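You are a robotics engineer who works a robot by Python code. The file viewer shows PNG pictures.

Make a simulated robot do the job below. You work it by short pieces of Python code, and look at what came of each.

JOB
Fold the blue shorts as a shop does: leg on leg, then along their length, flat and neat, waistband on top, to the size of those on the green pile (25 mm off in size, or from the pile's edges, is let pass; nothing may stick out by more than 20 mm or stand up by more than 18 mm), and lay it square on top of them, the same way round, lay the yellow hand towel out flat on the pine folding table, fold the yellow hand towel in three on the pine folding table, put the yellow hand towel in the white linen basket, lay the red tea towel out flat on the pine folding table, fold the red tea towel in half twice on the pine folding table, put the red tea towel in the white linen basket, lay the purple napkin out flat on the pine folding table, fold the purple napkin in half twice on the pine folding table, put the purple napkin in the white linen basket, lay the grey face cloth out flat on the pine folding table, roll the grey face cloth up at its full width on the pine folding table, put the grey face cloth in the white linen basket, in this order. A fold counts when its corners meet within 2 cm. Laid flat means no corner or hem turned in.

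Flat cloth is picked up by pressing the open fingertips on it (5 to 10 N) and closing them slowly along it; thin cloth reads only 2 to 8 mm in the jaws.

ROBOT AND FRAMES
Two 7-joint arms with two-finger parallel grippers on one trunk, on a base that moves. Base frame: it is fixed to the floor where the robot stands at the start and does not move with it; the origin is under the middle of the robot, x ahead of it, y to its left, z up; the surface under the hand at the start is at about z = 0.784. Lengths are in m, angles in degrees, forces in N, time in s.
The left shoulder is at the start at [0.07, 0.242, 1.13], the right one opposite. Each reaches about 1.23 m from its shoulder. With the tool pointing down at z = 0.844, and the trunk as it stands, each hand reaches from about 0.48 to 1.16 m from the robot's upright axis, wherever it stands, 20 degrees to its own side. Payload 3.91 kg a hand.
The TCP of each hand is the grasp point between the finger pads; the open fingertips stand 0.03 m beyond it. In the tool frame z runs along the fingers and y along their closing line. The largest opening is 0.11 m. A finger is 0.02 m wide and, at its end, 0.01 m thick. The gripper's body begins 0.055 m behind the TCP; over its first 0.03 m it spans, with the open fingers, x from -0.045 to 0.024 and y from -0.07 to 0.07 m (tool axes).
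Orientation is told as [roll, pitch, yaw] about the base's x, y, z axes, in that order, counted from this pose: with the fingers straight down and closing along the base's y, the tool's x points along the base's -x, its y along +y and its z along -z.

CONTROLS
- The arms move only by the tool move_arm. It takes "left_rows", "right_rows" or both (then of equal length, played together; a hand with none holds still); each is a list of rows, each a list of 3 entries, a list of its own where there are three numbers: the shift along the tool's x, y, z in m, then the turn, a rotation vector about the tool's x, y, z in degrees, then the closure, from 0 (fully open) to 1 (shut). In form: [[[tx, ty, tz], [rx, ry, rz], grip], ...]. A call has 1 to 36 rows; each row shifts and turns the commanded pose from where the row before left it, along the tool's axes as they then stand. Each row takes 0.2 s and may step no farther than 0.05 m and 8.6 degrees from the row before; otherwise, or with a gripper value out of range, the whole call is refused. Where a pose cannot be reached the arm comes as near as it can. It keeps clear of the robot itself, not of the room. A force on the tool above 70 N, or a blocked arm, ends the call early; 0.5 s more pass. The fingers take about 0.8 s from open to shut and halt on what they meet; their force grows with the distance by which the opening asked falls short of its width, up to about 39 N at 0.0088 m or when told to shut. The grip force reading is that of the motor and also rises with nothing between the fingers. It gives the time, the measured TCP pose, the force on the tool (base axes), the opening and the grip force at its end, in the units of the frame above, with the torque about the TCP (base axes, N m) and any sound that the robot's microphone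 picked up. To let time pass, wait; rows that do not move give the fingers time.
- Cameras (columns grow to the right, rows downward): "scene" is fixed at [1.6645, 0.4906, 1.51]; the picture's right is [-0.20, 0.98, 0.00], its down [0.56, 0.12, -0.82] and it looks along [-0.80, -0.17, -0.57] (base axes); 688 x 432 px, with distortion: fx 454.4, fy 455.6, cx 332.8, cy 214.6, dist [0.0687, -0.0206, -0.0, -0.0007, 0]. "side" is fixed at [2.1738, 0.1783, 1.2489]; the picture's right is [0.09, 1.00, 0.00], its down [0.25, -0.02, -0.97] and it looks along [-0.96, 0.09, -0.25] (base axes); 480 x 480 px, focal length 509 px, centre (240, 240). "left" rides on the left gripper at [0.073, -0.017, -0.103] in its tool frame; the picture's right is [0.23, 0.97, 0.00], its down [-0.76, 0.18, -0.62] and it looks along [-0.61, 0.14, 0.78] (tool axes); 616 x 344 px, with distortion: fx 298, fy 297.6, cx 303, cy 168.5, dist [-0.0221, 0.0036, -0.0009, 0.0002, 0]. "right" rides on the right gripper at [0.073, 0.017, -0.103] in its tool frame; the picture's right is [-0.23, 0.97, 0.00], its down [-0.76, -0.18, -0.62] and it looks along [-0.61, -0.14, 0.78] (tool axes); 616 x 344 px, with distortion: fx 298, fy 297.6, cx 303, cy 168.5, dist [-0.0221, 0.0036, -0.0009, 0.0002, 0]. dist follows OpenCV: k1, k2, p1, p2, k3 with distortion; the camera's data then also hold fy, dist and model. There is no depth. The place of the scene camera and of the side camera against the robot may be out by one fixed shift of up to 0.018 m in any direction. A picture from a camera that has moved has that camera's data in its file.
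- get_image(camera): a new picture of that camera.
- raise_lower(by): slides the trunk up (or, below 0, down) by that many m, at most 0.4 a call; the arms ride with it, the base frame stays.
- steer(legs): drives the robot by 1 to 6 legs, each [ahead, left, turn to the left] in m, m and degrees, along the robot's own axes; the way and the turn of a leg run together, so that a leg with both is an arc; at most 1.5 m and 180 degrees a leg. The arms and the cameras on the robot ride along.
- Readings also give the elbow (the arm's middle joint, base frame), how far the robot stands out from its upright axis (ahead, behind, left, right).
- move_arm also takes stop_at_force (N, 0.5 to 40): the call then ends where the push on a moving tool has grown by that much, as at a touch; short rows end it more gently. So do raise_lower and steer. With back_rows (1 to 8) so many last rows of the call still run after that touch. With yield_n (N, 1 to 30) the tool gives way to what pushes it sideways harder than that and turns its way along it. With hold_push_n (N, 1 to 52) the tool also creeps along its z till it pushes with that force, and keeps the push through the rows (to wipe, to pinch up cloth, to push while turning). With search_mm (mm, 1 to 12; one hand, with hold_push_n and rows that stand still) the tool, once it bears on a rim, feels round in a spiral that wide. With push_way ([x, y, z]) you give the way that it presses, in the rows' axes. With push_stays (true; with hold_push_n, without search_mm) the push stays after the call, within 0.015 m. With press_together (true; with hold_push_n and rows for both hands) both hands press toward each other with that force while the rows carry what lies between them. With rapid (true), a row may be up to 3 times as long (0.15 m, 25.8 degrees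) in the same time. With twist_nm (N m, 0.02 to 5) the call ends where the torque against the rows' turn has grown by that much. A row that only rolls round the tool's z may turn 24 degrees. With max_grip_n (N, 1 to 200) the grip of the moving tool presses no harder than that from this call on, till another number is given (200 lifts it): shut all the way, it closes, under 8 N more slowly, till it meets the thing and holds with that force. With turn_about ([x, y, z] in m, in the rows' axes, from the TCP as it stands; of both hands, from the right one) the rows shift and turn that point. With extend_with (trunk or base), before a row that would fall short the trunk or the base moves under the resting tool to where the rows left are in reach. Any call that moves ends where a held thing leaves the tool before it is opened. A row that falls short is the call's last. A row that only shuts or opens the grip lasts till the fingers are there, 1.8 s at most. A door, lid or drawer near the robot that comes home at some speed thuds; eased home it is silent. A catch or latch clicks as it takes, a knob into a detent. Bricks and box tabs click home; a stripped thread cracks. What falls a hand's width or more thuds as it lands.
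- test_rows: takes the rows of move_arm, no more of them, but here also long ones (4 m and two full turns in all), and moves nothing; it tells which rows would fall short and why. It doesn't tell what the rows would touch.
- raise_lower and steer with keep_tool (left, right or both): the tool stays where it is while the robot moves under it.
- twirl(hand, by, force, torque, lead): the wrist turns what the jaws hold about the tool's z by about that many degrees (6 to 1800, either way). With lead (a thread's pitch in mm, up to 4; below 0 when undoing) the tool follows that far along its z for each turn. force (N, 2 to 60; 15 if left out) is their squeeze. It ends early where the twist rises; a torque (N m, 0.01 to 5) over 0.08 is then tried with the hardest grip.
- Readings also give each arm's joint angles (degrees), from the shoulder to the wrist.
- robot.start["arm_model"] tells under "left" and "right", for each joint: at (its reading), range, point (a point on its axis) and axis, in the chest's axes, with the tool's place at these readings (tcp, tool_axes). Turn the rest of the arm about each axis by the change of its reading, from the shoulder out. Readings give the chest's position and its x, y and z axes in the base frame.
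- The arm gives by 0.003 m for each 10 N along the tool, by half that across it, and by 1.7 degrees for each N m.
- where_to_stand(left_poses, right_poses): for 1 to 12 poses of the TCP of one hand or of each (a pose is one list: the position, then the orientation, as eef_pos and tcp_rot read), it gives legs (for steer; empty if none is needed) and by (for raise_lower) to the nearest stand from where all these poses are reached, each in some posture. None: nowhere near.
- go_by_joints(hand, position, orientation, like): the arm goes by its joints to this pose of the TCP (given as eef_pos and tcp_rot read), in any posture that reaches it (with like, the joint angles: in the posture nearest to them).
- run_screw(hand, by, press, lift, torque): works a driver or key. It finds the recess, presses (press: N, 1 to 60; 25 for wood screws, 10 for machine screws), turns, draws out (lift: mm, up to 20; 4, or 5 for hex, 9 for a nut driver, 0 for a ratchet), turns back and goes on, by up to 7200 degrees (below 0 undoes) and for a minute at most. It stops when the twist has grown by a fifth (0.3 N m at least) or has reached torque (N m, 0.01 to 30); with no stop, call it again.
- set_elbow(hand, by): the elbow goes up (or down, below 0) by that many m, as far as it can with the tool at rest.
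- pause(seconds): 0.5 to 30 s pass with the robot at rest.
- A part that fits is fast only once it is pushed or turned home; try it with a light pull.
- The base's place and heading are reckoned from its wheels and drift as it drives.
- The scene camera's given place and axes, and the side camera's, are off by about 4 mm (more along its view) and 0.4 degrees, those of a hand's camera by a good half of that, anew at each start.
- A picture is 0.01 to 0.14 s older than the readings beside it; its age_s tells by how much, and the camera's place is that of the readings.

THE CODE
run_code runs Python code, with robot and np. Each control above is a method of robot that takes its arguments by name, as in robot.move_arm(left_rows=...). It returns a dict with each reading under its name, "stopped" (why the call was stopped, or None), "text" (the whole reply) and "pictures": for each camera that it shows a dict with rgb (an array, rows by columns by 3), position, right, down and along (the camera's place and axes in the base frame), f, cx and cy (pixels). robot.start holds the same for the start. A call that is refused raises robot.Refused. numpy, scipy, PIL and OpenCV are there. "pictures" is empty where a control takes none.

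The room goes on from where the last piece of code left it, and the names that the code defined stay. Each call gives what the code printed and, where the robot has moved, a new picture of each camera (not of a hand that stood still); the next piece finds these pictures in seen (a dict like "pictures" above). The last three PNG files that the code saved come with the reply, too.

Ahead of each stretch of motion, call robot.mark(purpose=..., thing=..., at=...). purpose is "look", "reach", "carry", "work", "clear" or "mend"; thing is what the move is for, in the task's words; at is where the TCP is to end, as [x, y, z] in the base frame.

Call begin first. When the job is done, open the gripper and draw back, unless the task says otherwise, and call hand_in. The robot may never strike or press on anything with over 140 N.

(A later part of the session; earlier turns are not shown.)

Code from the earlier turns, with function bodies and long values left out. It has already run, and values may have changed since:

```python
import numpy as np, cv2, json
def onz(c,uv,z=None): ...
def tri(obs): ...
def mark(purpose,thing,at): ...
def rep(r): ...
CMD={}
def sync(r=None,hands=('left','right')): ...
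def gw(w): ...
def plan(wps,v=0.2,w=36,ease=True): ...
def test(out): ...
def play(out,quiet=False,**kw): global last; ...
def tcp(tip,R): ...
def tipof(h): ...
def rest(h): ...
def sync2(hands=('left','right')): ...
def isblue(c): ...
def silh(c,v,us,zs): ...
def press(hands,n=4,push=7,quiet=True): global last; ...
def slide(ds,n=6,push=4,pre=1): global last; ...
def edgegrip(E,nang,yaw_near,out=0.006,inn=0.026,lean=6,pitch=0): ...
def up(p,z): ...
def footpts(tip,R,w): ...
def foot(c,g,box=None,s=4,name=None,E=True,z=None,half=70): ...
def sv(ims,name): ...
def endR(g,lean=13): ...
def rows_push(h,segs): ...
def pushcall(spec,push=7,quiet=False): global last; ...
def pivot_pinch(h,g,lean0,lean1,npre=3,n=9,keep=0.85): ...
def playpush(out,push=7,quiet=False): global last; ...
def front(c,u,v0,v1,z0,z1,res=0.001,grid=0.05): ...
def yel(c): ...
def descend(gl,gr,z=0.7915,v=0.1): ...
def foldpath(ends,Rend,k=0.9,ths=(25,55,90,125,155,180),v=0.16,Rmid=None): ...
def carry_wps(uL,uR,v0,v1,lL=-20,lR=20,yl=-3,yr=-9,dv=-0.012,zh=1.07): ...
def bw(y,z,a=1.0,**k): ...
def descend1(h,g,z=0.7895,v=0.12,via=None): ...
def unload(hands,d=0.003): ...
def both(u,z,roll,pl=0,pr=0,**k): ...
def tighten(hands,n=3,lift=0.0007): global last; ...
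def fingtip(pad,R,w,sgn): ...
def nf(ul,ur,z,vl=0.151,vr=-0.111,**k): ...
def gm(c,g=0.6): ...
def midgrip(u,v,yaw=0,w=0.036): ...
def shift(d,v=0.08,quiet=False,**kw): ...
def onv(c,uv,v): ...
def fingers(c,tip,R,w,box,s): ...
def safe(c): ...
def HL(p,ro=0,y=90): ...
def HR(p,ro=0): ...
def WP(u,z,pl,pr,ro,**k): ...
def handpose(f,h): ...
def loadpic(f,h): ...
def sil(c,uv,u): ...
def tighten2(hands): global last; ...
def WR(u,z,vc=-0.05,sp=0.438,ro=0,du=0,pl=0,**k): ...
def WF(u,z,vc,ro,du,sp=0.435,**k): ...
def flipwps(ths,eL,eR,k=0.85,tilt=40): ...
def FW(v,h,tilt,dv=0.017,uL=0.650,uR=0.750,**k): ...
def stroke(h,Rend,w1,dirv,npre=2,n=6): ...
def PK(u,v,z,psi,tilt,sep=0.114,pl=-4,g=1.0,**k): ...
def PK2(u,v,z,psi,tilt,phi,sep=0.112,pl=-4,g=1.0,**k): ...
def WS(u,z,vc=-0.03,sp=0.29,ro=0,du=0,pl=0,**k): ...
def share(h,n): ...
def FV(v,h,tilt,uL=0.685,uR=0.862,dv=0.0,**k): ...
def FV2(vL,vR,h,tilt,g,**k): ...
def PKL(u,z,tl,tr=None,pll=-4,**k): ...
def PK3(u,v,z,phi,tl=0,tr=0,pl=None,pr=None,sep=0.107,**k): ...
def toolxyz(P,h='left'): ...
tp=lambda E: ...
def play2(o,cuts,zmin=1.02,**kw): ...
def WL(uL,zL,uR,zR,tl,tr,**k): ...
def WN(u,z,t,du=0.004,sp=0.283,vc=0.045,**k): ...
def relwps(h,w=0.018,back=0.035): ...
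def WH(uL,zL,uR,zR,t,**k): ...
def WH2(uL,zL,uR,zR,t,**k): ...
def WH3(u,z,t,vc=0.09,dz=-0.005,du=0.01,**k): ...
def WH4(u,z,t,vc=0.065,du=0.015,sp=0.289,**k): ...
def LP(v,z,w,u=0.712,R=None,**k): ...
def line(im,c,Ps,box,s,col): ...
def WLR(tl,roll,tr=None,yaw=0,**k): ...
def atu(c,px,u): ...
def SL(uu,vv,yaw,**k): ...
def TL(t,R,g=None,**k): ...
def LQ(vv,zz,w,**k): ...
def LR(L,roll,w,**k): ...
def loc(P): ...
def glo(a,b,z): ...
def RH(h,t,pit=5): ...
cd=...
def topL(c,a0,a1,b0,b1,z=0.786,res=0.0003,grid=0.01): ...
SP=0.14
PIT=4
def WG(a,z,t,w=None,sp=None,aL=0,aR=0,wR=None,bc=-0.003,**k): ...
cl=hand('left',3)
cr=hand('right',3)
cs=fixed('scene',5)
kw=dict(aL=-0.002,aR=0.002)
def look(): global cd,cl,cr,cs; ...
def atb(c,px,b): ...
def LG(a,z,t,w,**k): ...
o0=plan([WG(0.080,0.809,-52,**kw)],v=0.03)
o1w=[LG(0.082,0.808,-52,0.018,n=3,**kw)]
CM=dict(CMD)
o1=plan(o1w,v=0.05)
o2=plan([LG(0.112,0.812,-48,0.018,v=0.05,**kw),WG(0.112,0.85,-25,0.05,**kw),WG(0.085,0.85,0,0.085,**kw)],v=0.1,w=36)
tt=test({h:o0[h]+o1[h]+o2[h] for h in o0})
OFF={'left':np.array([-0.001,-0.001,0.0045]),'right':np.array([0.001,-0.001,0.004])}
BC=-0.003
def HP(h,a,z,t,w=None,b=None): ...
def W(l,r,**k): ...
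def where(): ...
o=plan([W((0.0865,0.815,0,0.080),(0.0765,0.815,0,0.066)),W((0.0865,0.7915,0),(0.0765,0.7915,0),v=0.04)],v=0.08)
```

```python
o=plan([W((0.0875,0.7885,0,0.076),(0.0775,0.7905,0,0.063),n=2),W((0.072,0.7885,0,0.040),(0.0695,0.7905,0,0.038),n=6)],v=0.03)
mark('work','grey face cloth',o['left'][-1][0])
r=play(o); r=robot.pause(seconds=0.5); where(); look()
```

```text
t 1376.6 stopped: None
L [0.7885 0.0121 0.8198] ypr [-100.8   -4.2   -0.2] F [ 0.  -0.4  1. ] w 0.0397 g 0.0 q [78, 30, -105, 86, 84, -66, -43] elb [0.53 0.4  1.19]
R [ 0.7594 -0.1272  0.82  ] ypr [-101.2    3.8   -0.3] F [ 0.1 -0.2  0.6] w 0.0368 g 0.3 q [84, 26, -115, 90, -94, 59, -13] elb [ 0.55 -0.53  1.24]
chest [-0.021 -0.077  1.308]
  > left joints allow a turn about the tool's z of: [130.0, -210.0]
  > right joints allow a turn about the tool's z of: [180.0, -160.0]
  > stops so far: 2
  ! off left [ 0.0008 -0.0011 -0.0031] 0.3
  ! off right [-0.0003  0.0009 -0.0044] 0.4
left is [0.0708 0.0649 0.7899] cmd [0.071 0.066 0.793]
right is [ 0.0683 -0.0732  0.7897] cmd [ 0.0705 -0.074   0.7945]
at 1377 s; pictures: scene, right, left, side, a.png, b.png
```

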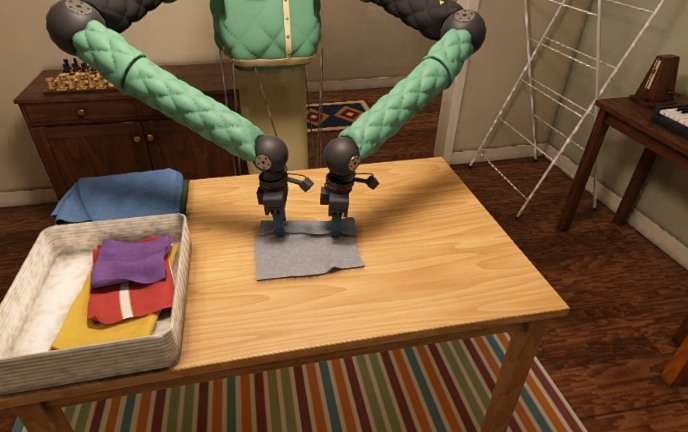

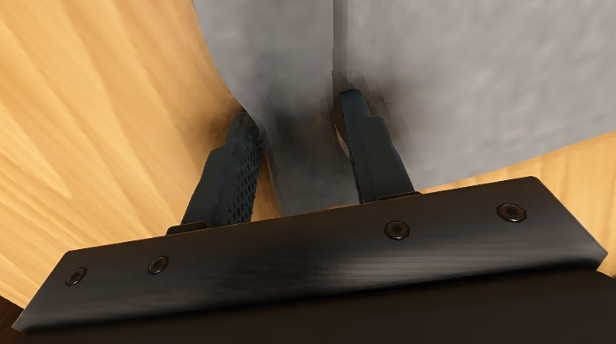

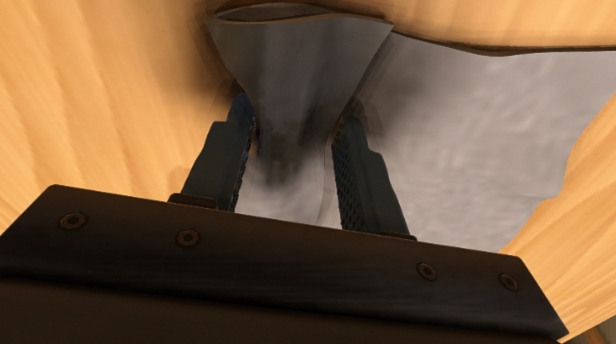

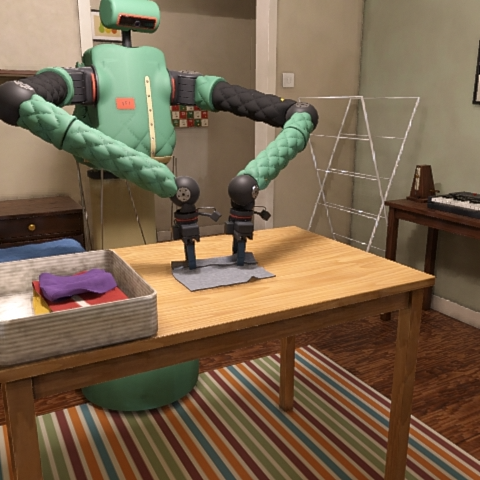

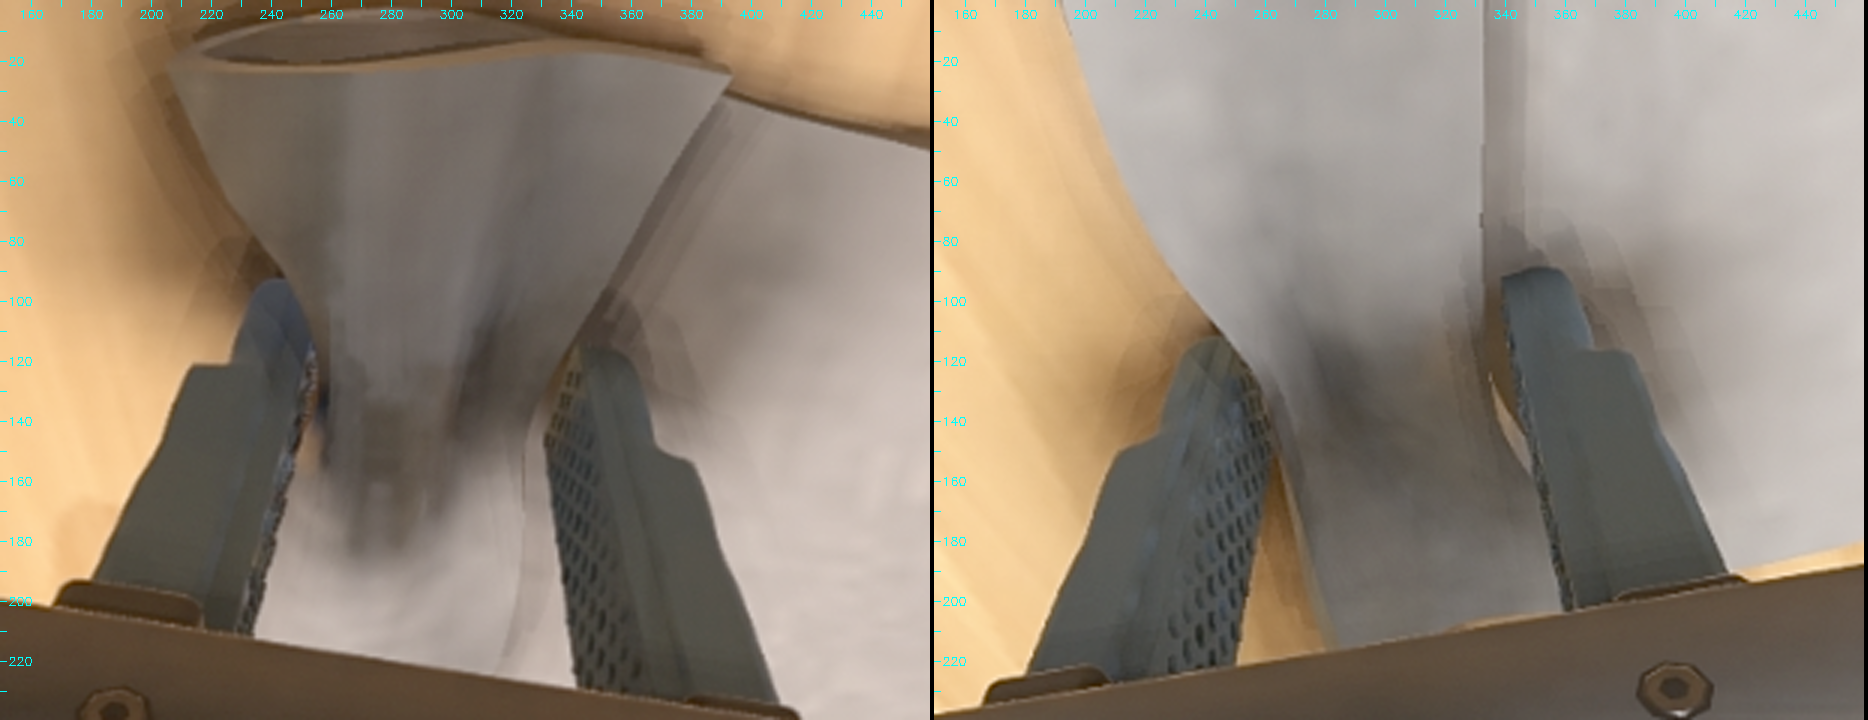

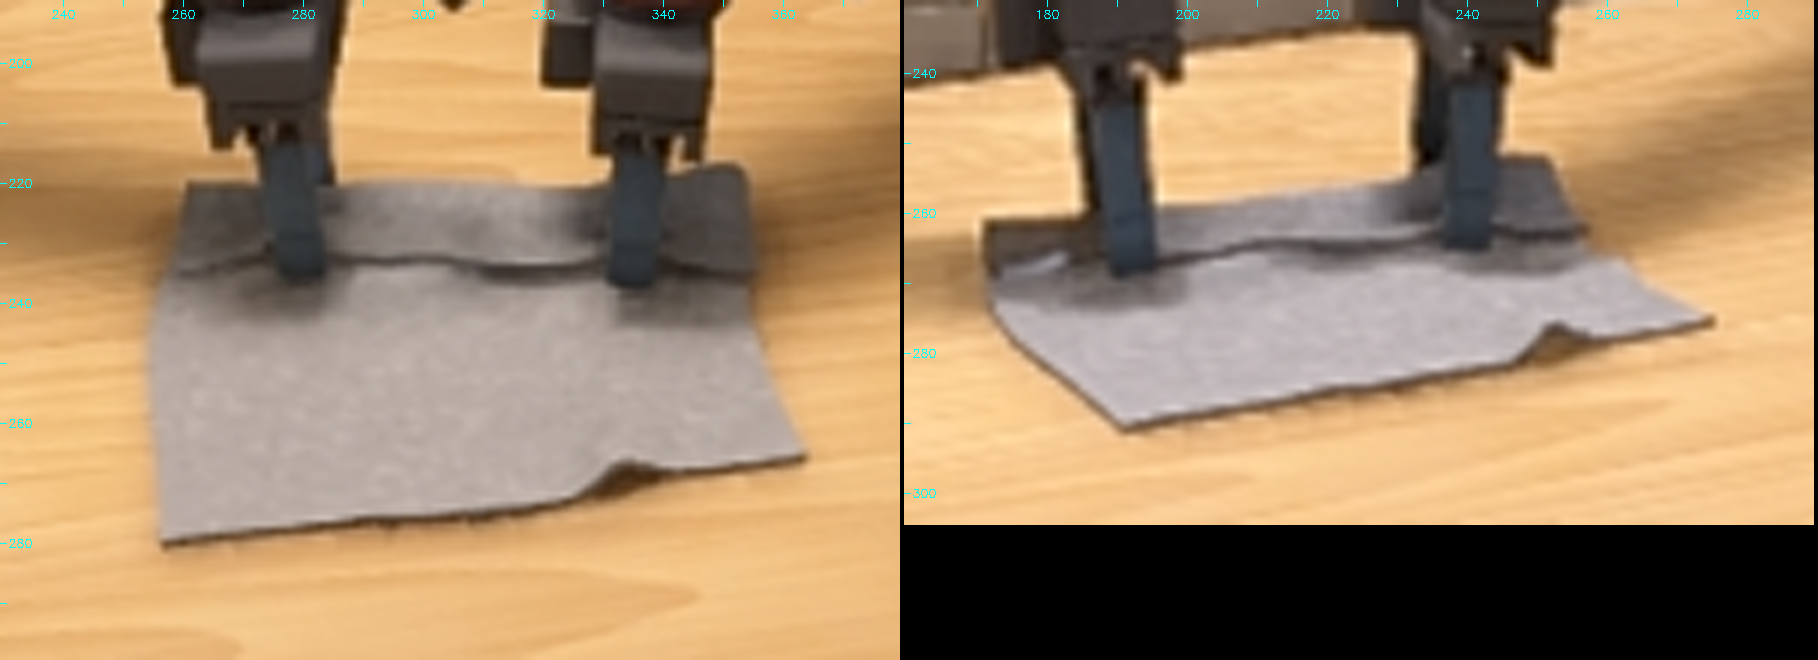

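```python
o=plan([W((0.062,0.797,0,0.070),(0.066,0.797,0,0.060),n=3),W((0.055,0.835,3,0.055),(0.058,0.835,3,0.055))],v=0.07)
mark('reach','grey face cloth',o['left'][-1][0])
r=play(o,quiet=True); where(); look()
sv([topL(cl,0.0,0.15,-0.05,0.14,z=0.795),topL(cr,0.0,0.15,-0.15,0.0,z=0.795)],'a.png')
```

```text
! off left [ 0.0013 -0.0011 -0.0028] 0.4
  ! off right [-0.0003  0.0019 -0.0042] 0.5
left is [0.0541 0.0653 0.8361] cmd [0.054  0.066  0.8395]
right is [ 0.0593 -0.0729  0.8352] cmd [ 0.059 -0.074  0.839]
at 1379 s; pictures: scene, right, left, side, b.png, a.png
```

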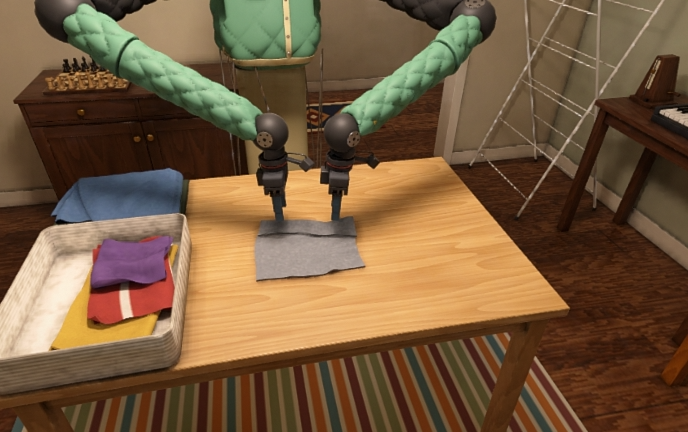

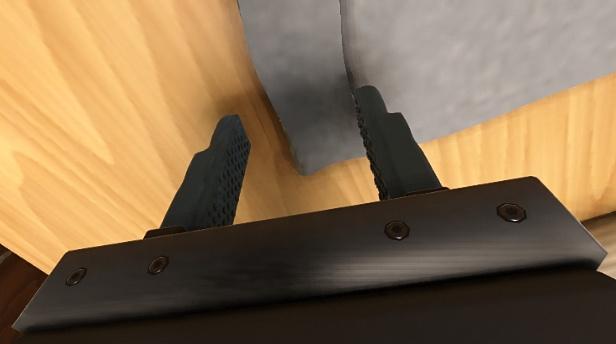

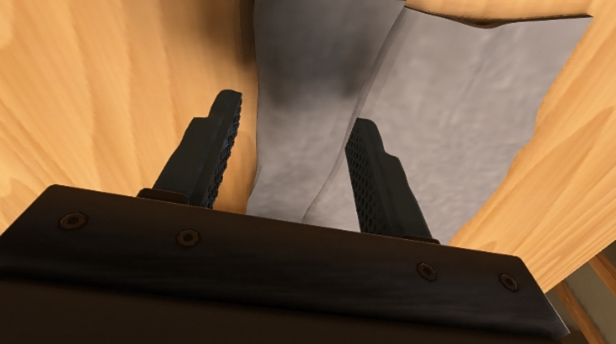

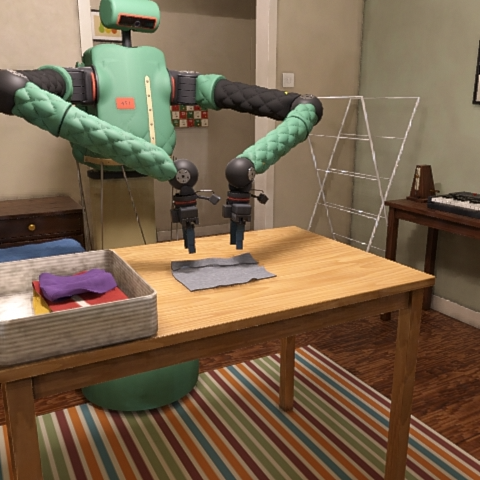

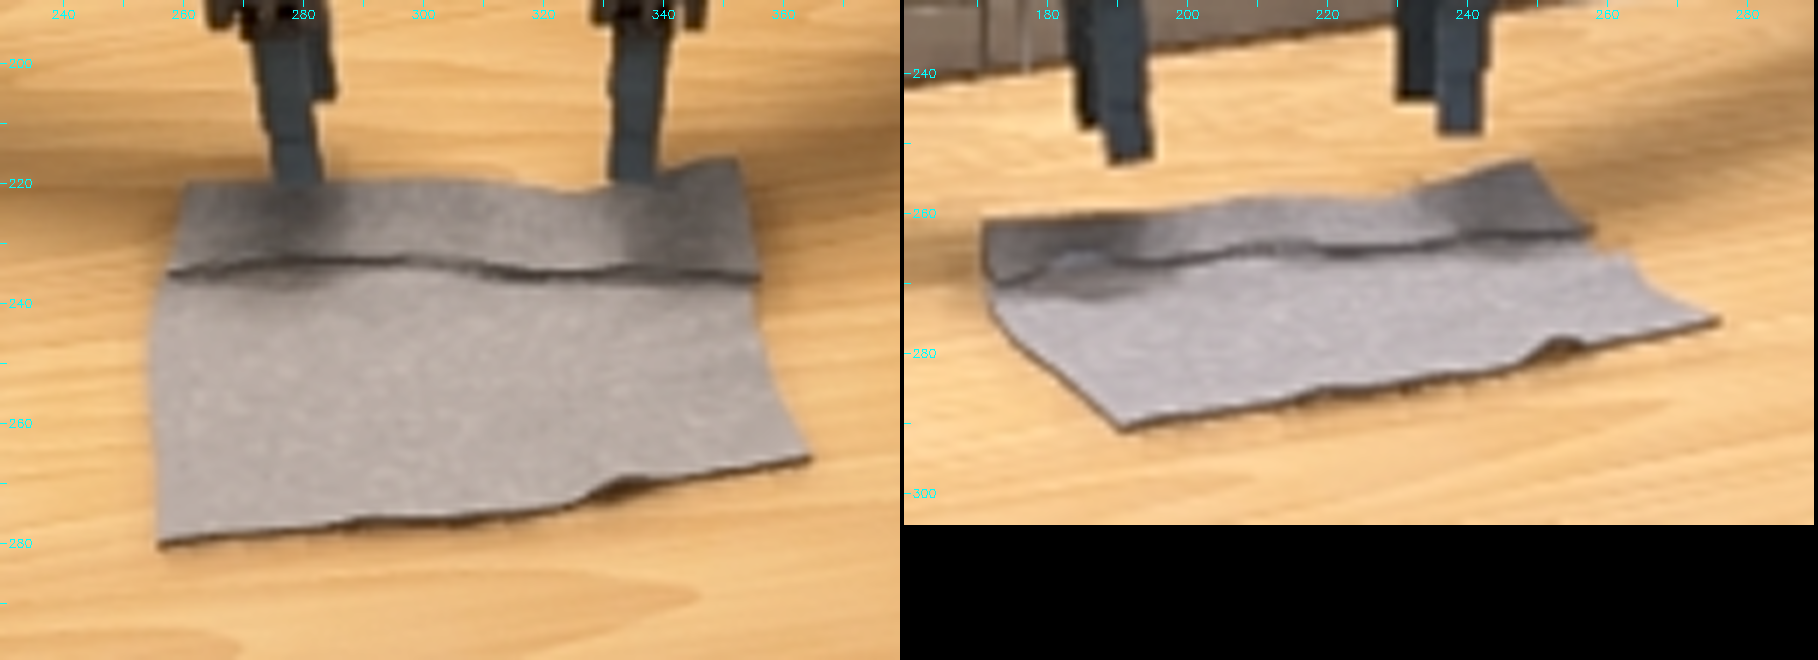

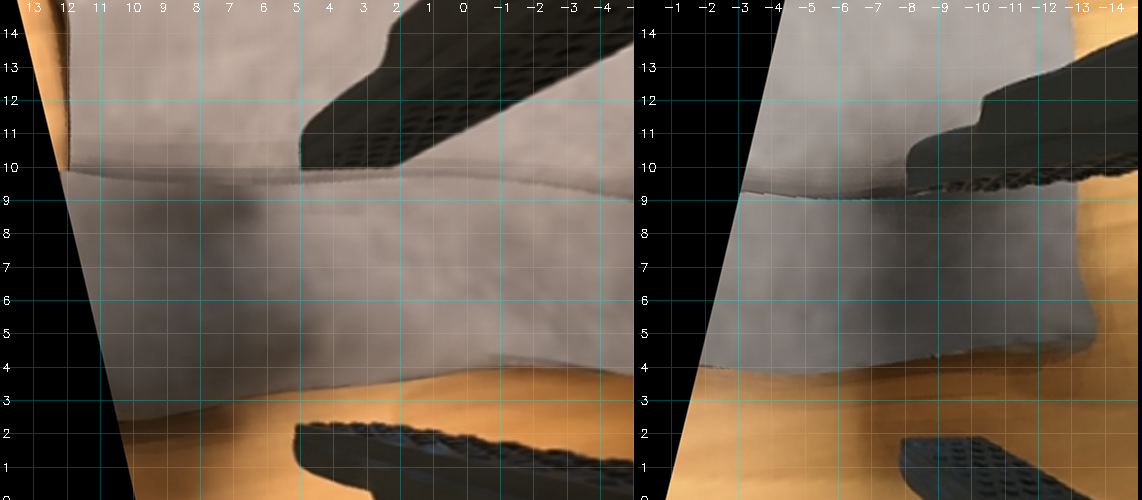

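```python
F=onz(cs,[(255.5,279.9),(365,265.4)],0.788); print(loc(F).round(3))
print('right edge',loc(onz(cs,[(256,240),(254,250),(254.5,262),(255.3,272)],0.788)).round(3))
print('left edge',loc(onz(cs,[(355,239),(356,247),(359,256),(362,262)],0.788)).round(3))
print('fold ends',[loc(tri([(cs,a),(cd,b)])[0]).round(3).tolist() for a,b in [((260.5,219.7),(170.5,261)),((352.5,215.5),(249,252.5))]])
print('hem ends',[loc(tri([(cs,a),(cd,b)])[0]).round(3).tolist() for a,b in [((257,235),(172.5,269.7)),((356.5,235.5),(258,262.3))]])
```

```text
[[ 0.258 -0.111  0.788]
 [ 0.205  0.14   0.788]]
right edge [[ 0.112 -0.132  0.788]
 [ 0.152 -0.131  0.788]
 [ 0.196 -0.123  0.788]
 [ 0.231 -0.115  0.788]]
left edge [[0.104 0.119 0.788]
 [0.137 0.121 0.788]
 [0.171 0.127 0.788]
 [0.193 0.134 0.788]]
fold ends [[0.045, -0.128, 0.803], [0.025, 0.116, 0.804]]
hem ends [[0.098, -0.131, 0.793], [0.095, 0.123, 0.792]]
at 1379 s; pictures: none, as the robot has not moved
```

```python
OO=glo(0.0355,-0.003,0); PH=-6.5
aa=np.array([np.cos(np.radians(PH)),np.sin(np.radians(PH)),0]); bb=np.array([-aa[1],aa[0],0]); BC=0.0
print(OO)
o=plan([W((0.0155,0.815,5.5,0.044),(0.0155,0.815,5.5,0.044)),W((0.0155,0.793,5.5),(0.0155,0.793,5.5),v=0.04)],v=0.08)
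r=play(o,quiet=True)
press(['left','right'],n=5,push=6); print(share('left',-aa),share('right',-aa))
for h in ('left','right'): print(loc(tipof(h)).round(4))
look()
```

```text
[ 0.73927534 -0.0497186   0.        ]
  ! off left [ 0.0008  0.0004 -0.0042] 0.4
  ! off right [-0.0011  0.0003 -0.0028] 0.7
[('left', array([0.762 , 0.0161, 0.7889]), array([-0.6,  0. ,  4.7])), ('right', array([ 0.7463, -0.1214,  0.788 ]), array([-2.2,  0.1,  4.8]))]
-0.029235022716875503 -0.026740113974952212
[0.0151 0.0679 0.7889]
[ 0.0151 -0.0704  0.788 ]
at 1382 s; pictures: scene, right, left, side, a.png, b.png
```

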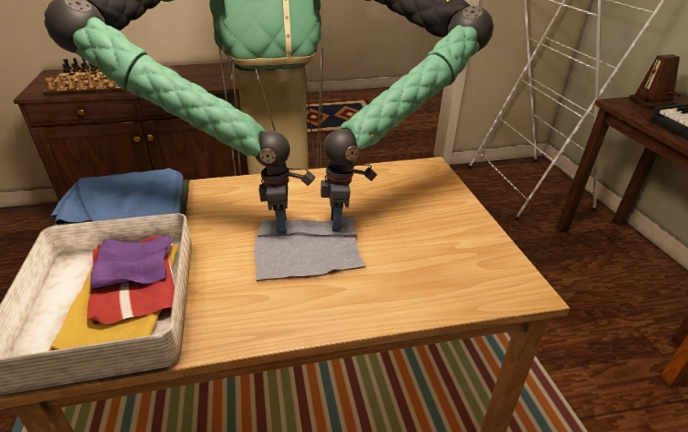

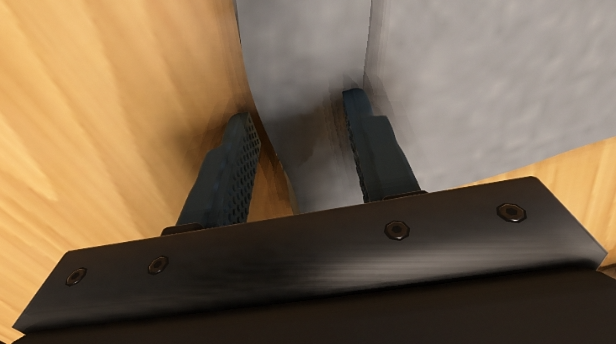

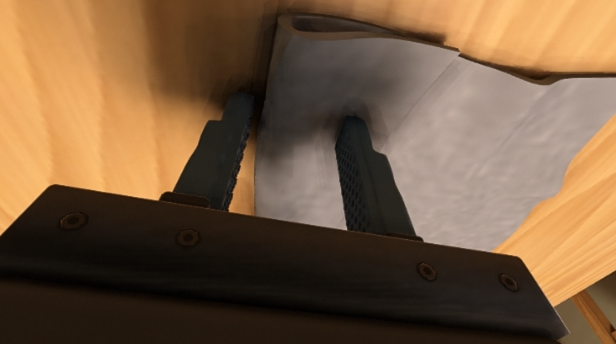

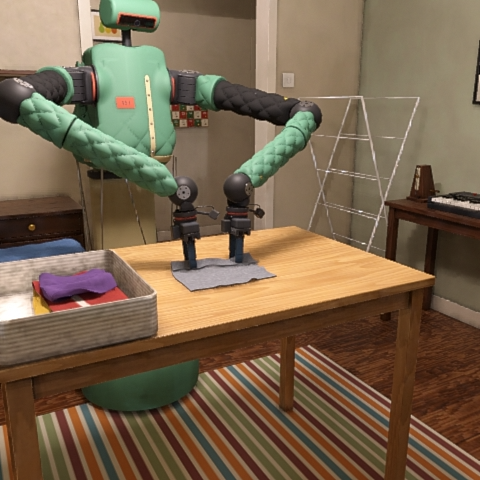

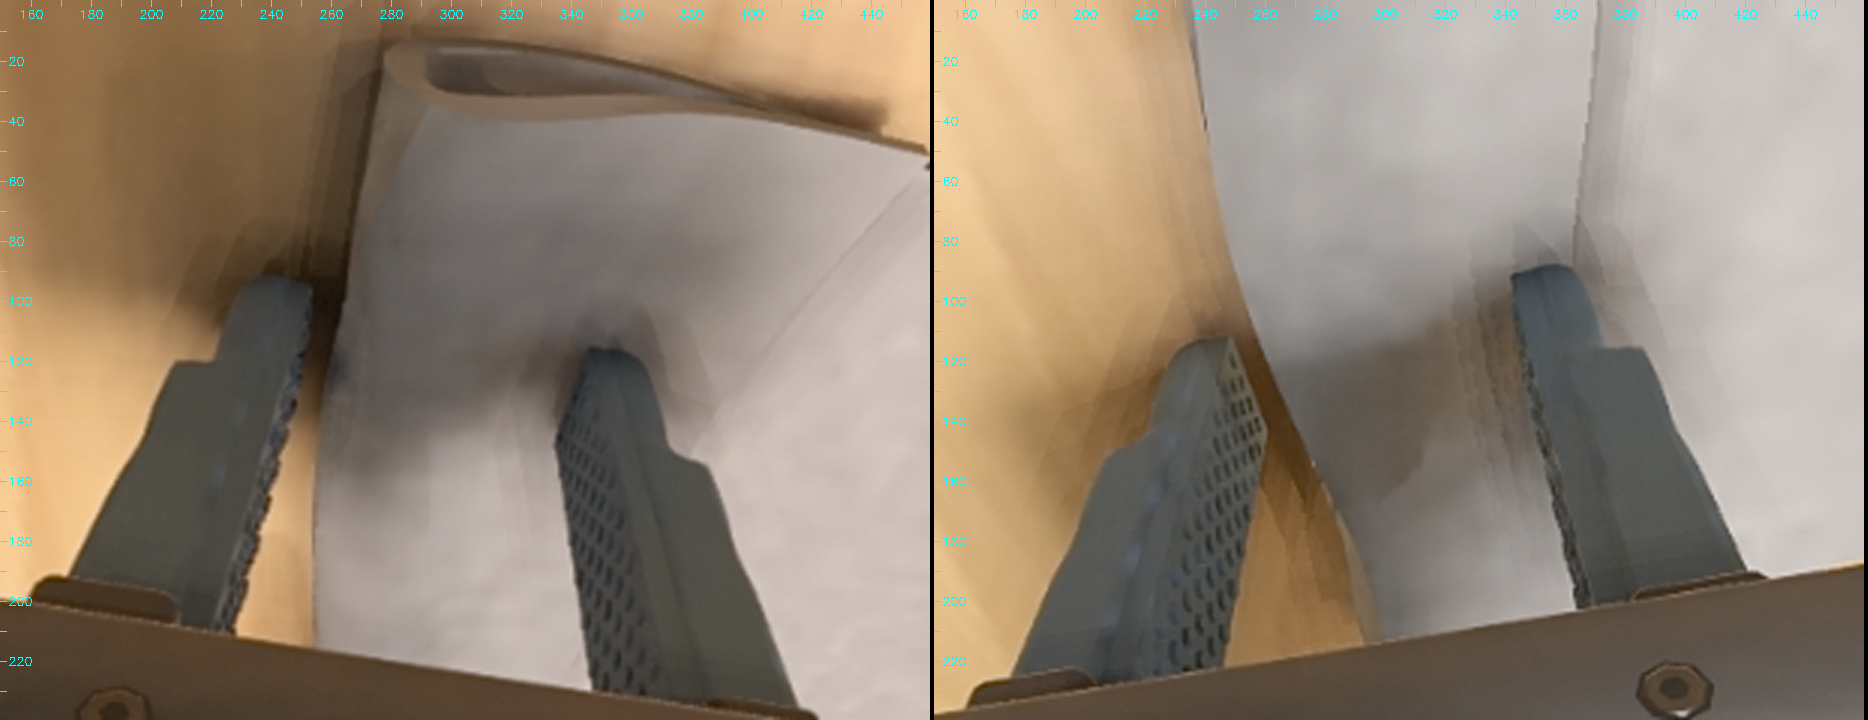

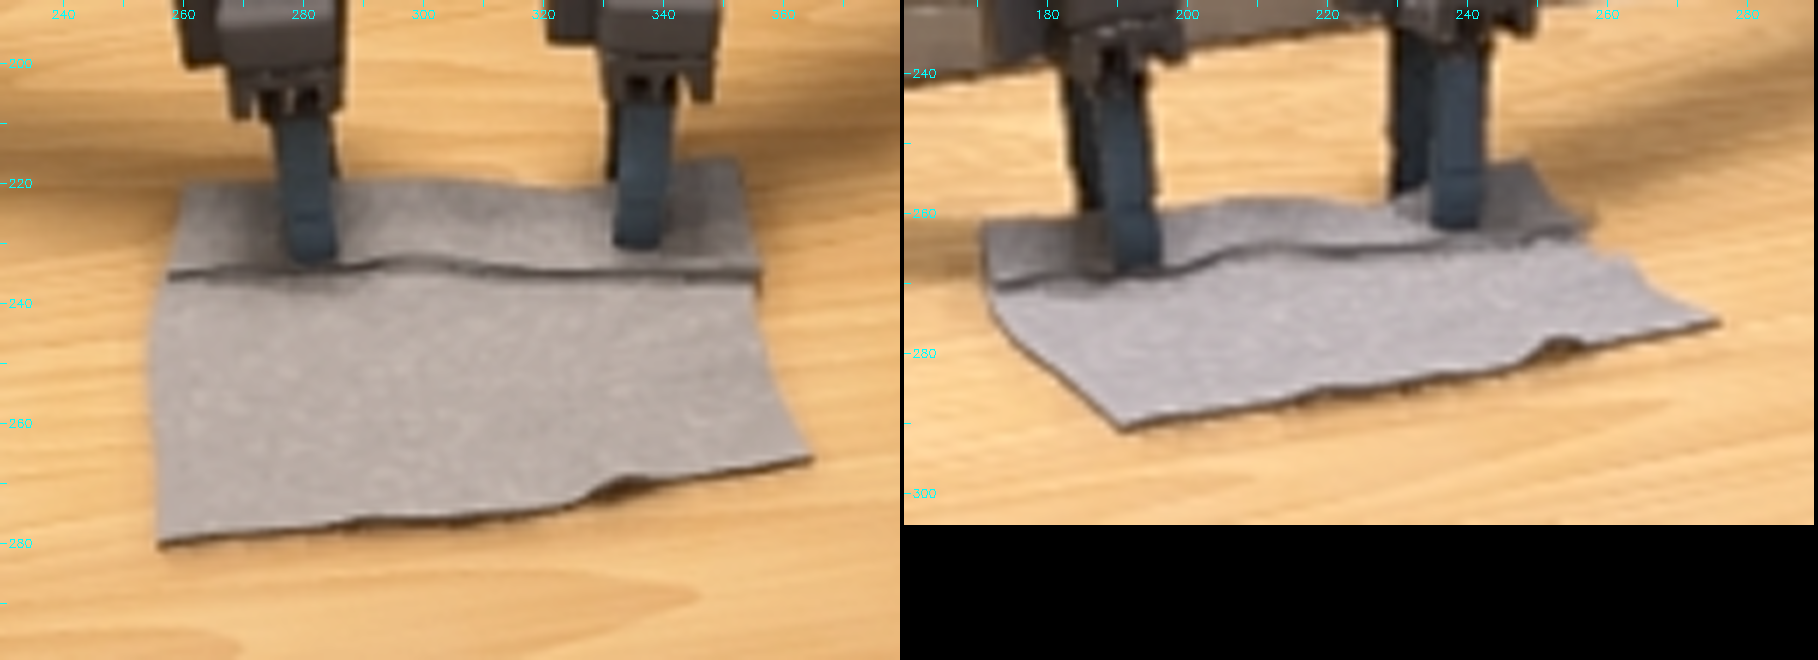

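```python
rl=[[[0,0,0],[0,0,0],gw(w)] for w in np.linspace(0.044,0,7)[1:]]+[[[0,0,0],[0,0,0],1.0]]
r=robot.move_arm(left_rows=rl,right_rows=rl,hold_push_n=6); last=r; CMD['left'][2]=1.0; CMD['right'][2]=1.0; sync(r,['left','right']); rep(r)
look(); where()
```

```text
t 1386.9 stopped: None
L [0.7607 0.0183 0.8195] ypr [-96.5  -4.    5.5] F [-0.6 -3.   5. ] w 0.0095 g 34.4 q [78, 33, -106, 93, 75, -62, -31] elb [0.51 0.43 1.2 ]
R [ 0.7446 -0.1222  0.8206] ypr [-96.2   3.8   5.4] F [-0.2  3.6  8.4] w 0.0058 g 24.7 q [85, 27, -117, 94, -102, 57, -11] elb [ 0.55 -0.53  1.25]
chest [-0.022 -0.077  1.31 ]
  > left joints allow a turn about the tool's z of: [140.0, -210.0]
  > right joints allow a turn about the tool's z of: [190.0, -160.0]
  > stops so far: 2
left is [0.0146 0.0661 0.7903] cmd [0.0165 0.0679 0.7897]
right is [ 0.0166 -0.0687  0.7903] cmd [ 0.0163 -0.0694  0.7908]
at 1387 s; pictures: scene, right, left, side, a.png, b.png
```

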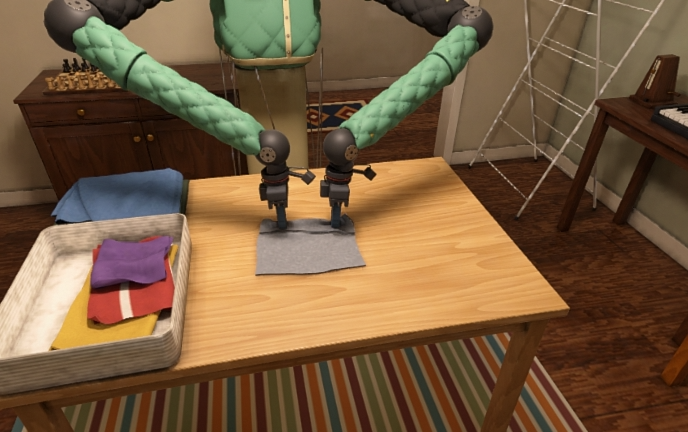

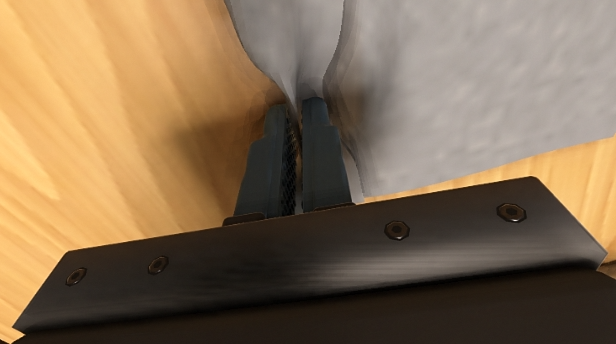

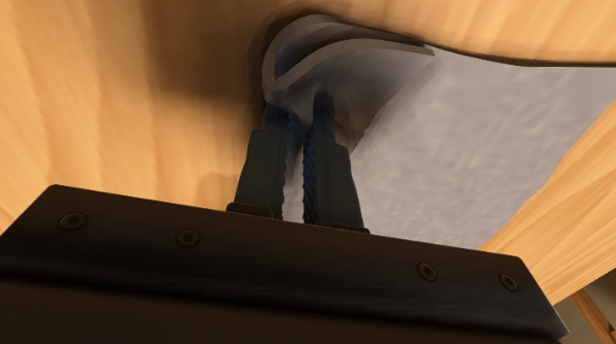

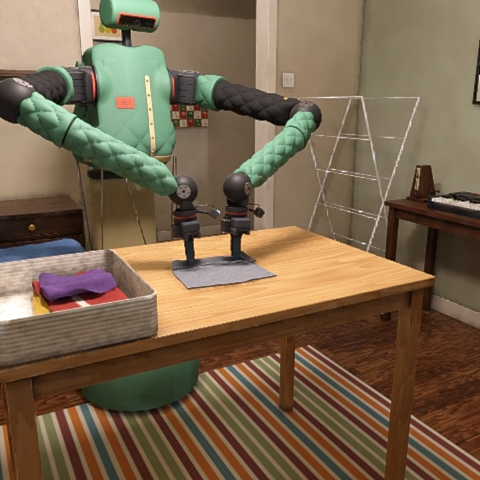

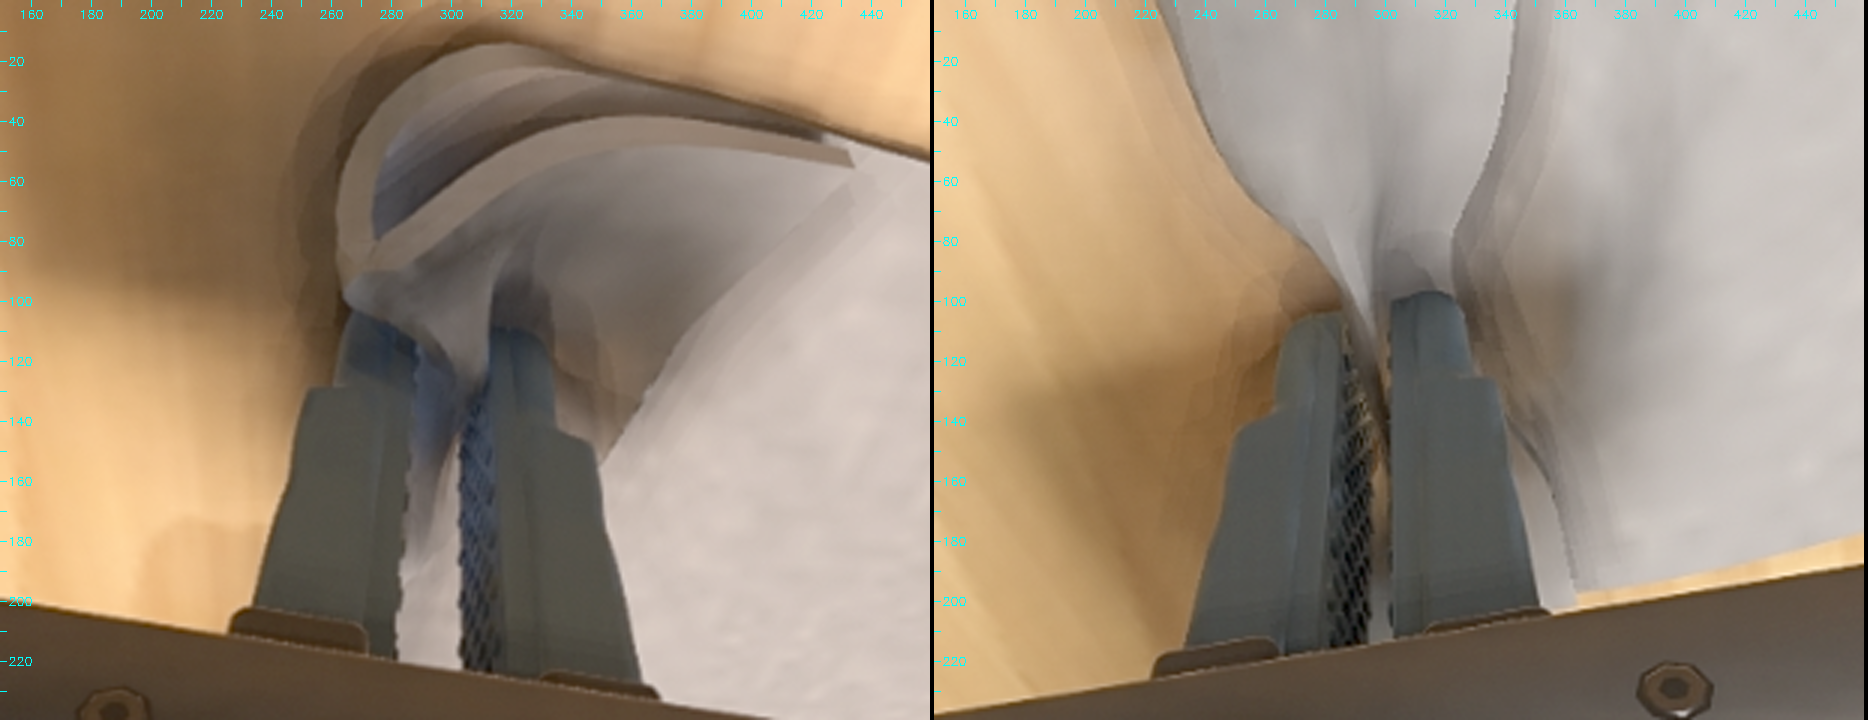

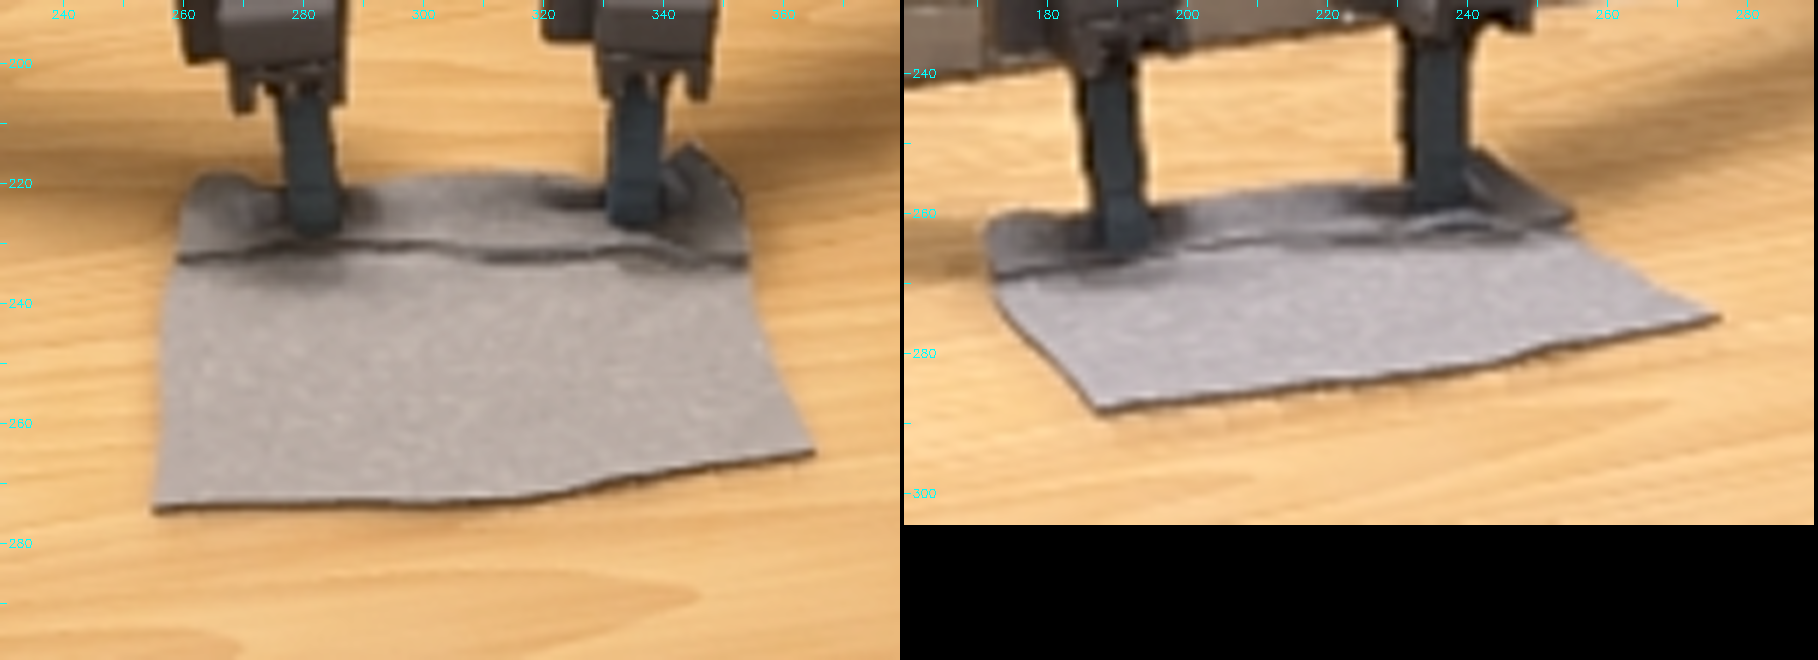

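```python
sync2(['left','right'])
o=plan([W((0.014,0.795,4,0.04),(0.014,0.795,4,0.04),n=4),W((0.012,0.83,0,0.05),(0.012,0.83,0,0.05))],v=0.07)
mark('mend','grey face cloth',o['left'][-1][0])
r=play(o,quiet=True); where(); look()
sv([topL(cl,-0.04,0.10,-0.05,0.14,z=0.795),topL(cr,-0.04,0.10,-0.15,0.0,z=0.795)],'c.png')
```

```text
! off left [ 0.0027  0.0008 -0.0018] 0.3
  ! off right [-0.0004 -0.0009 -0.0037] 0.3
left is [0.0112 0.0705 0.8324] cmd [0.011  0.069  0.8345]
right is [ 0.0125 -0.0727  0.831 ] cmd [ 0.013 -0.071  0.834]
at 1391 s; pictures: scene, right, left, side, a.png, b.png, c.png
```

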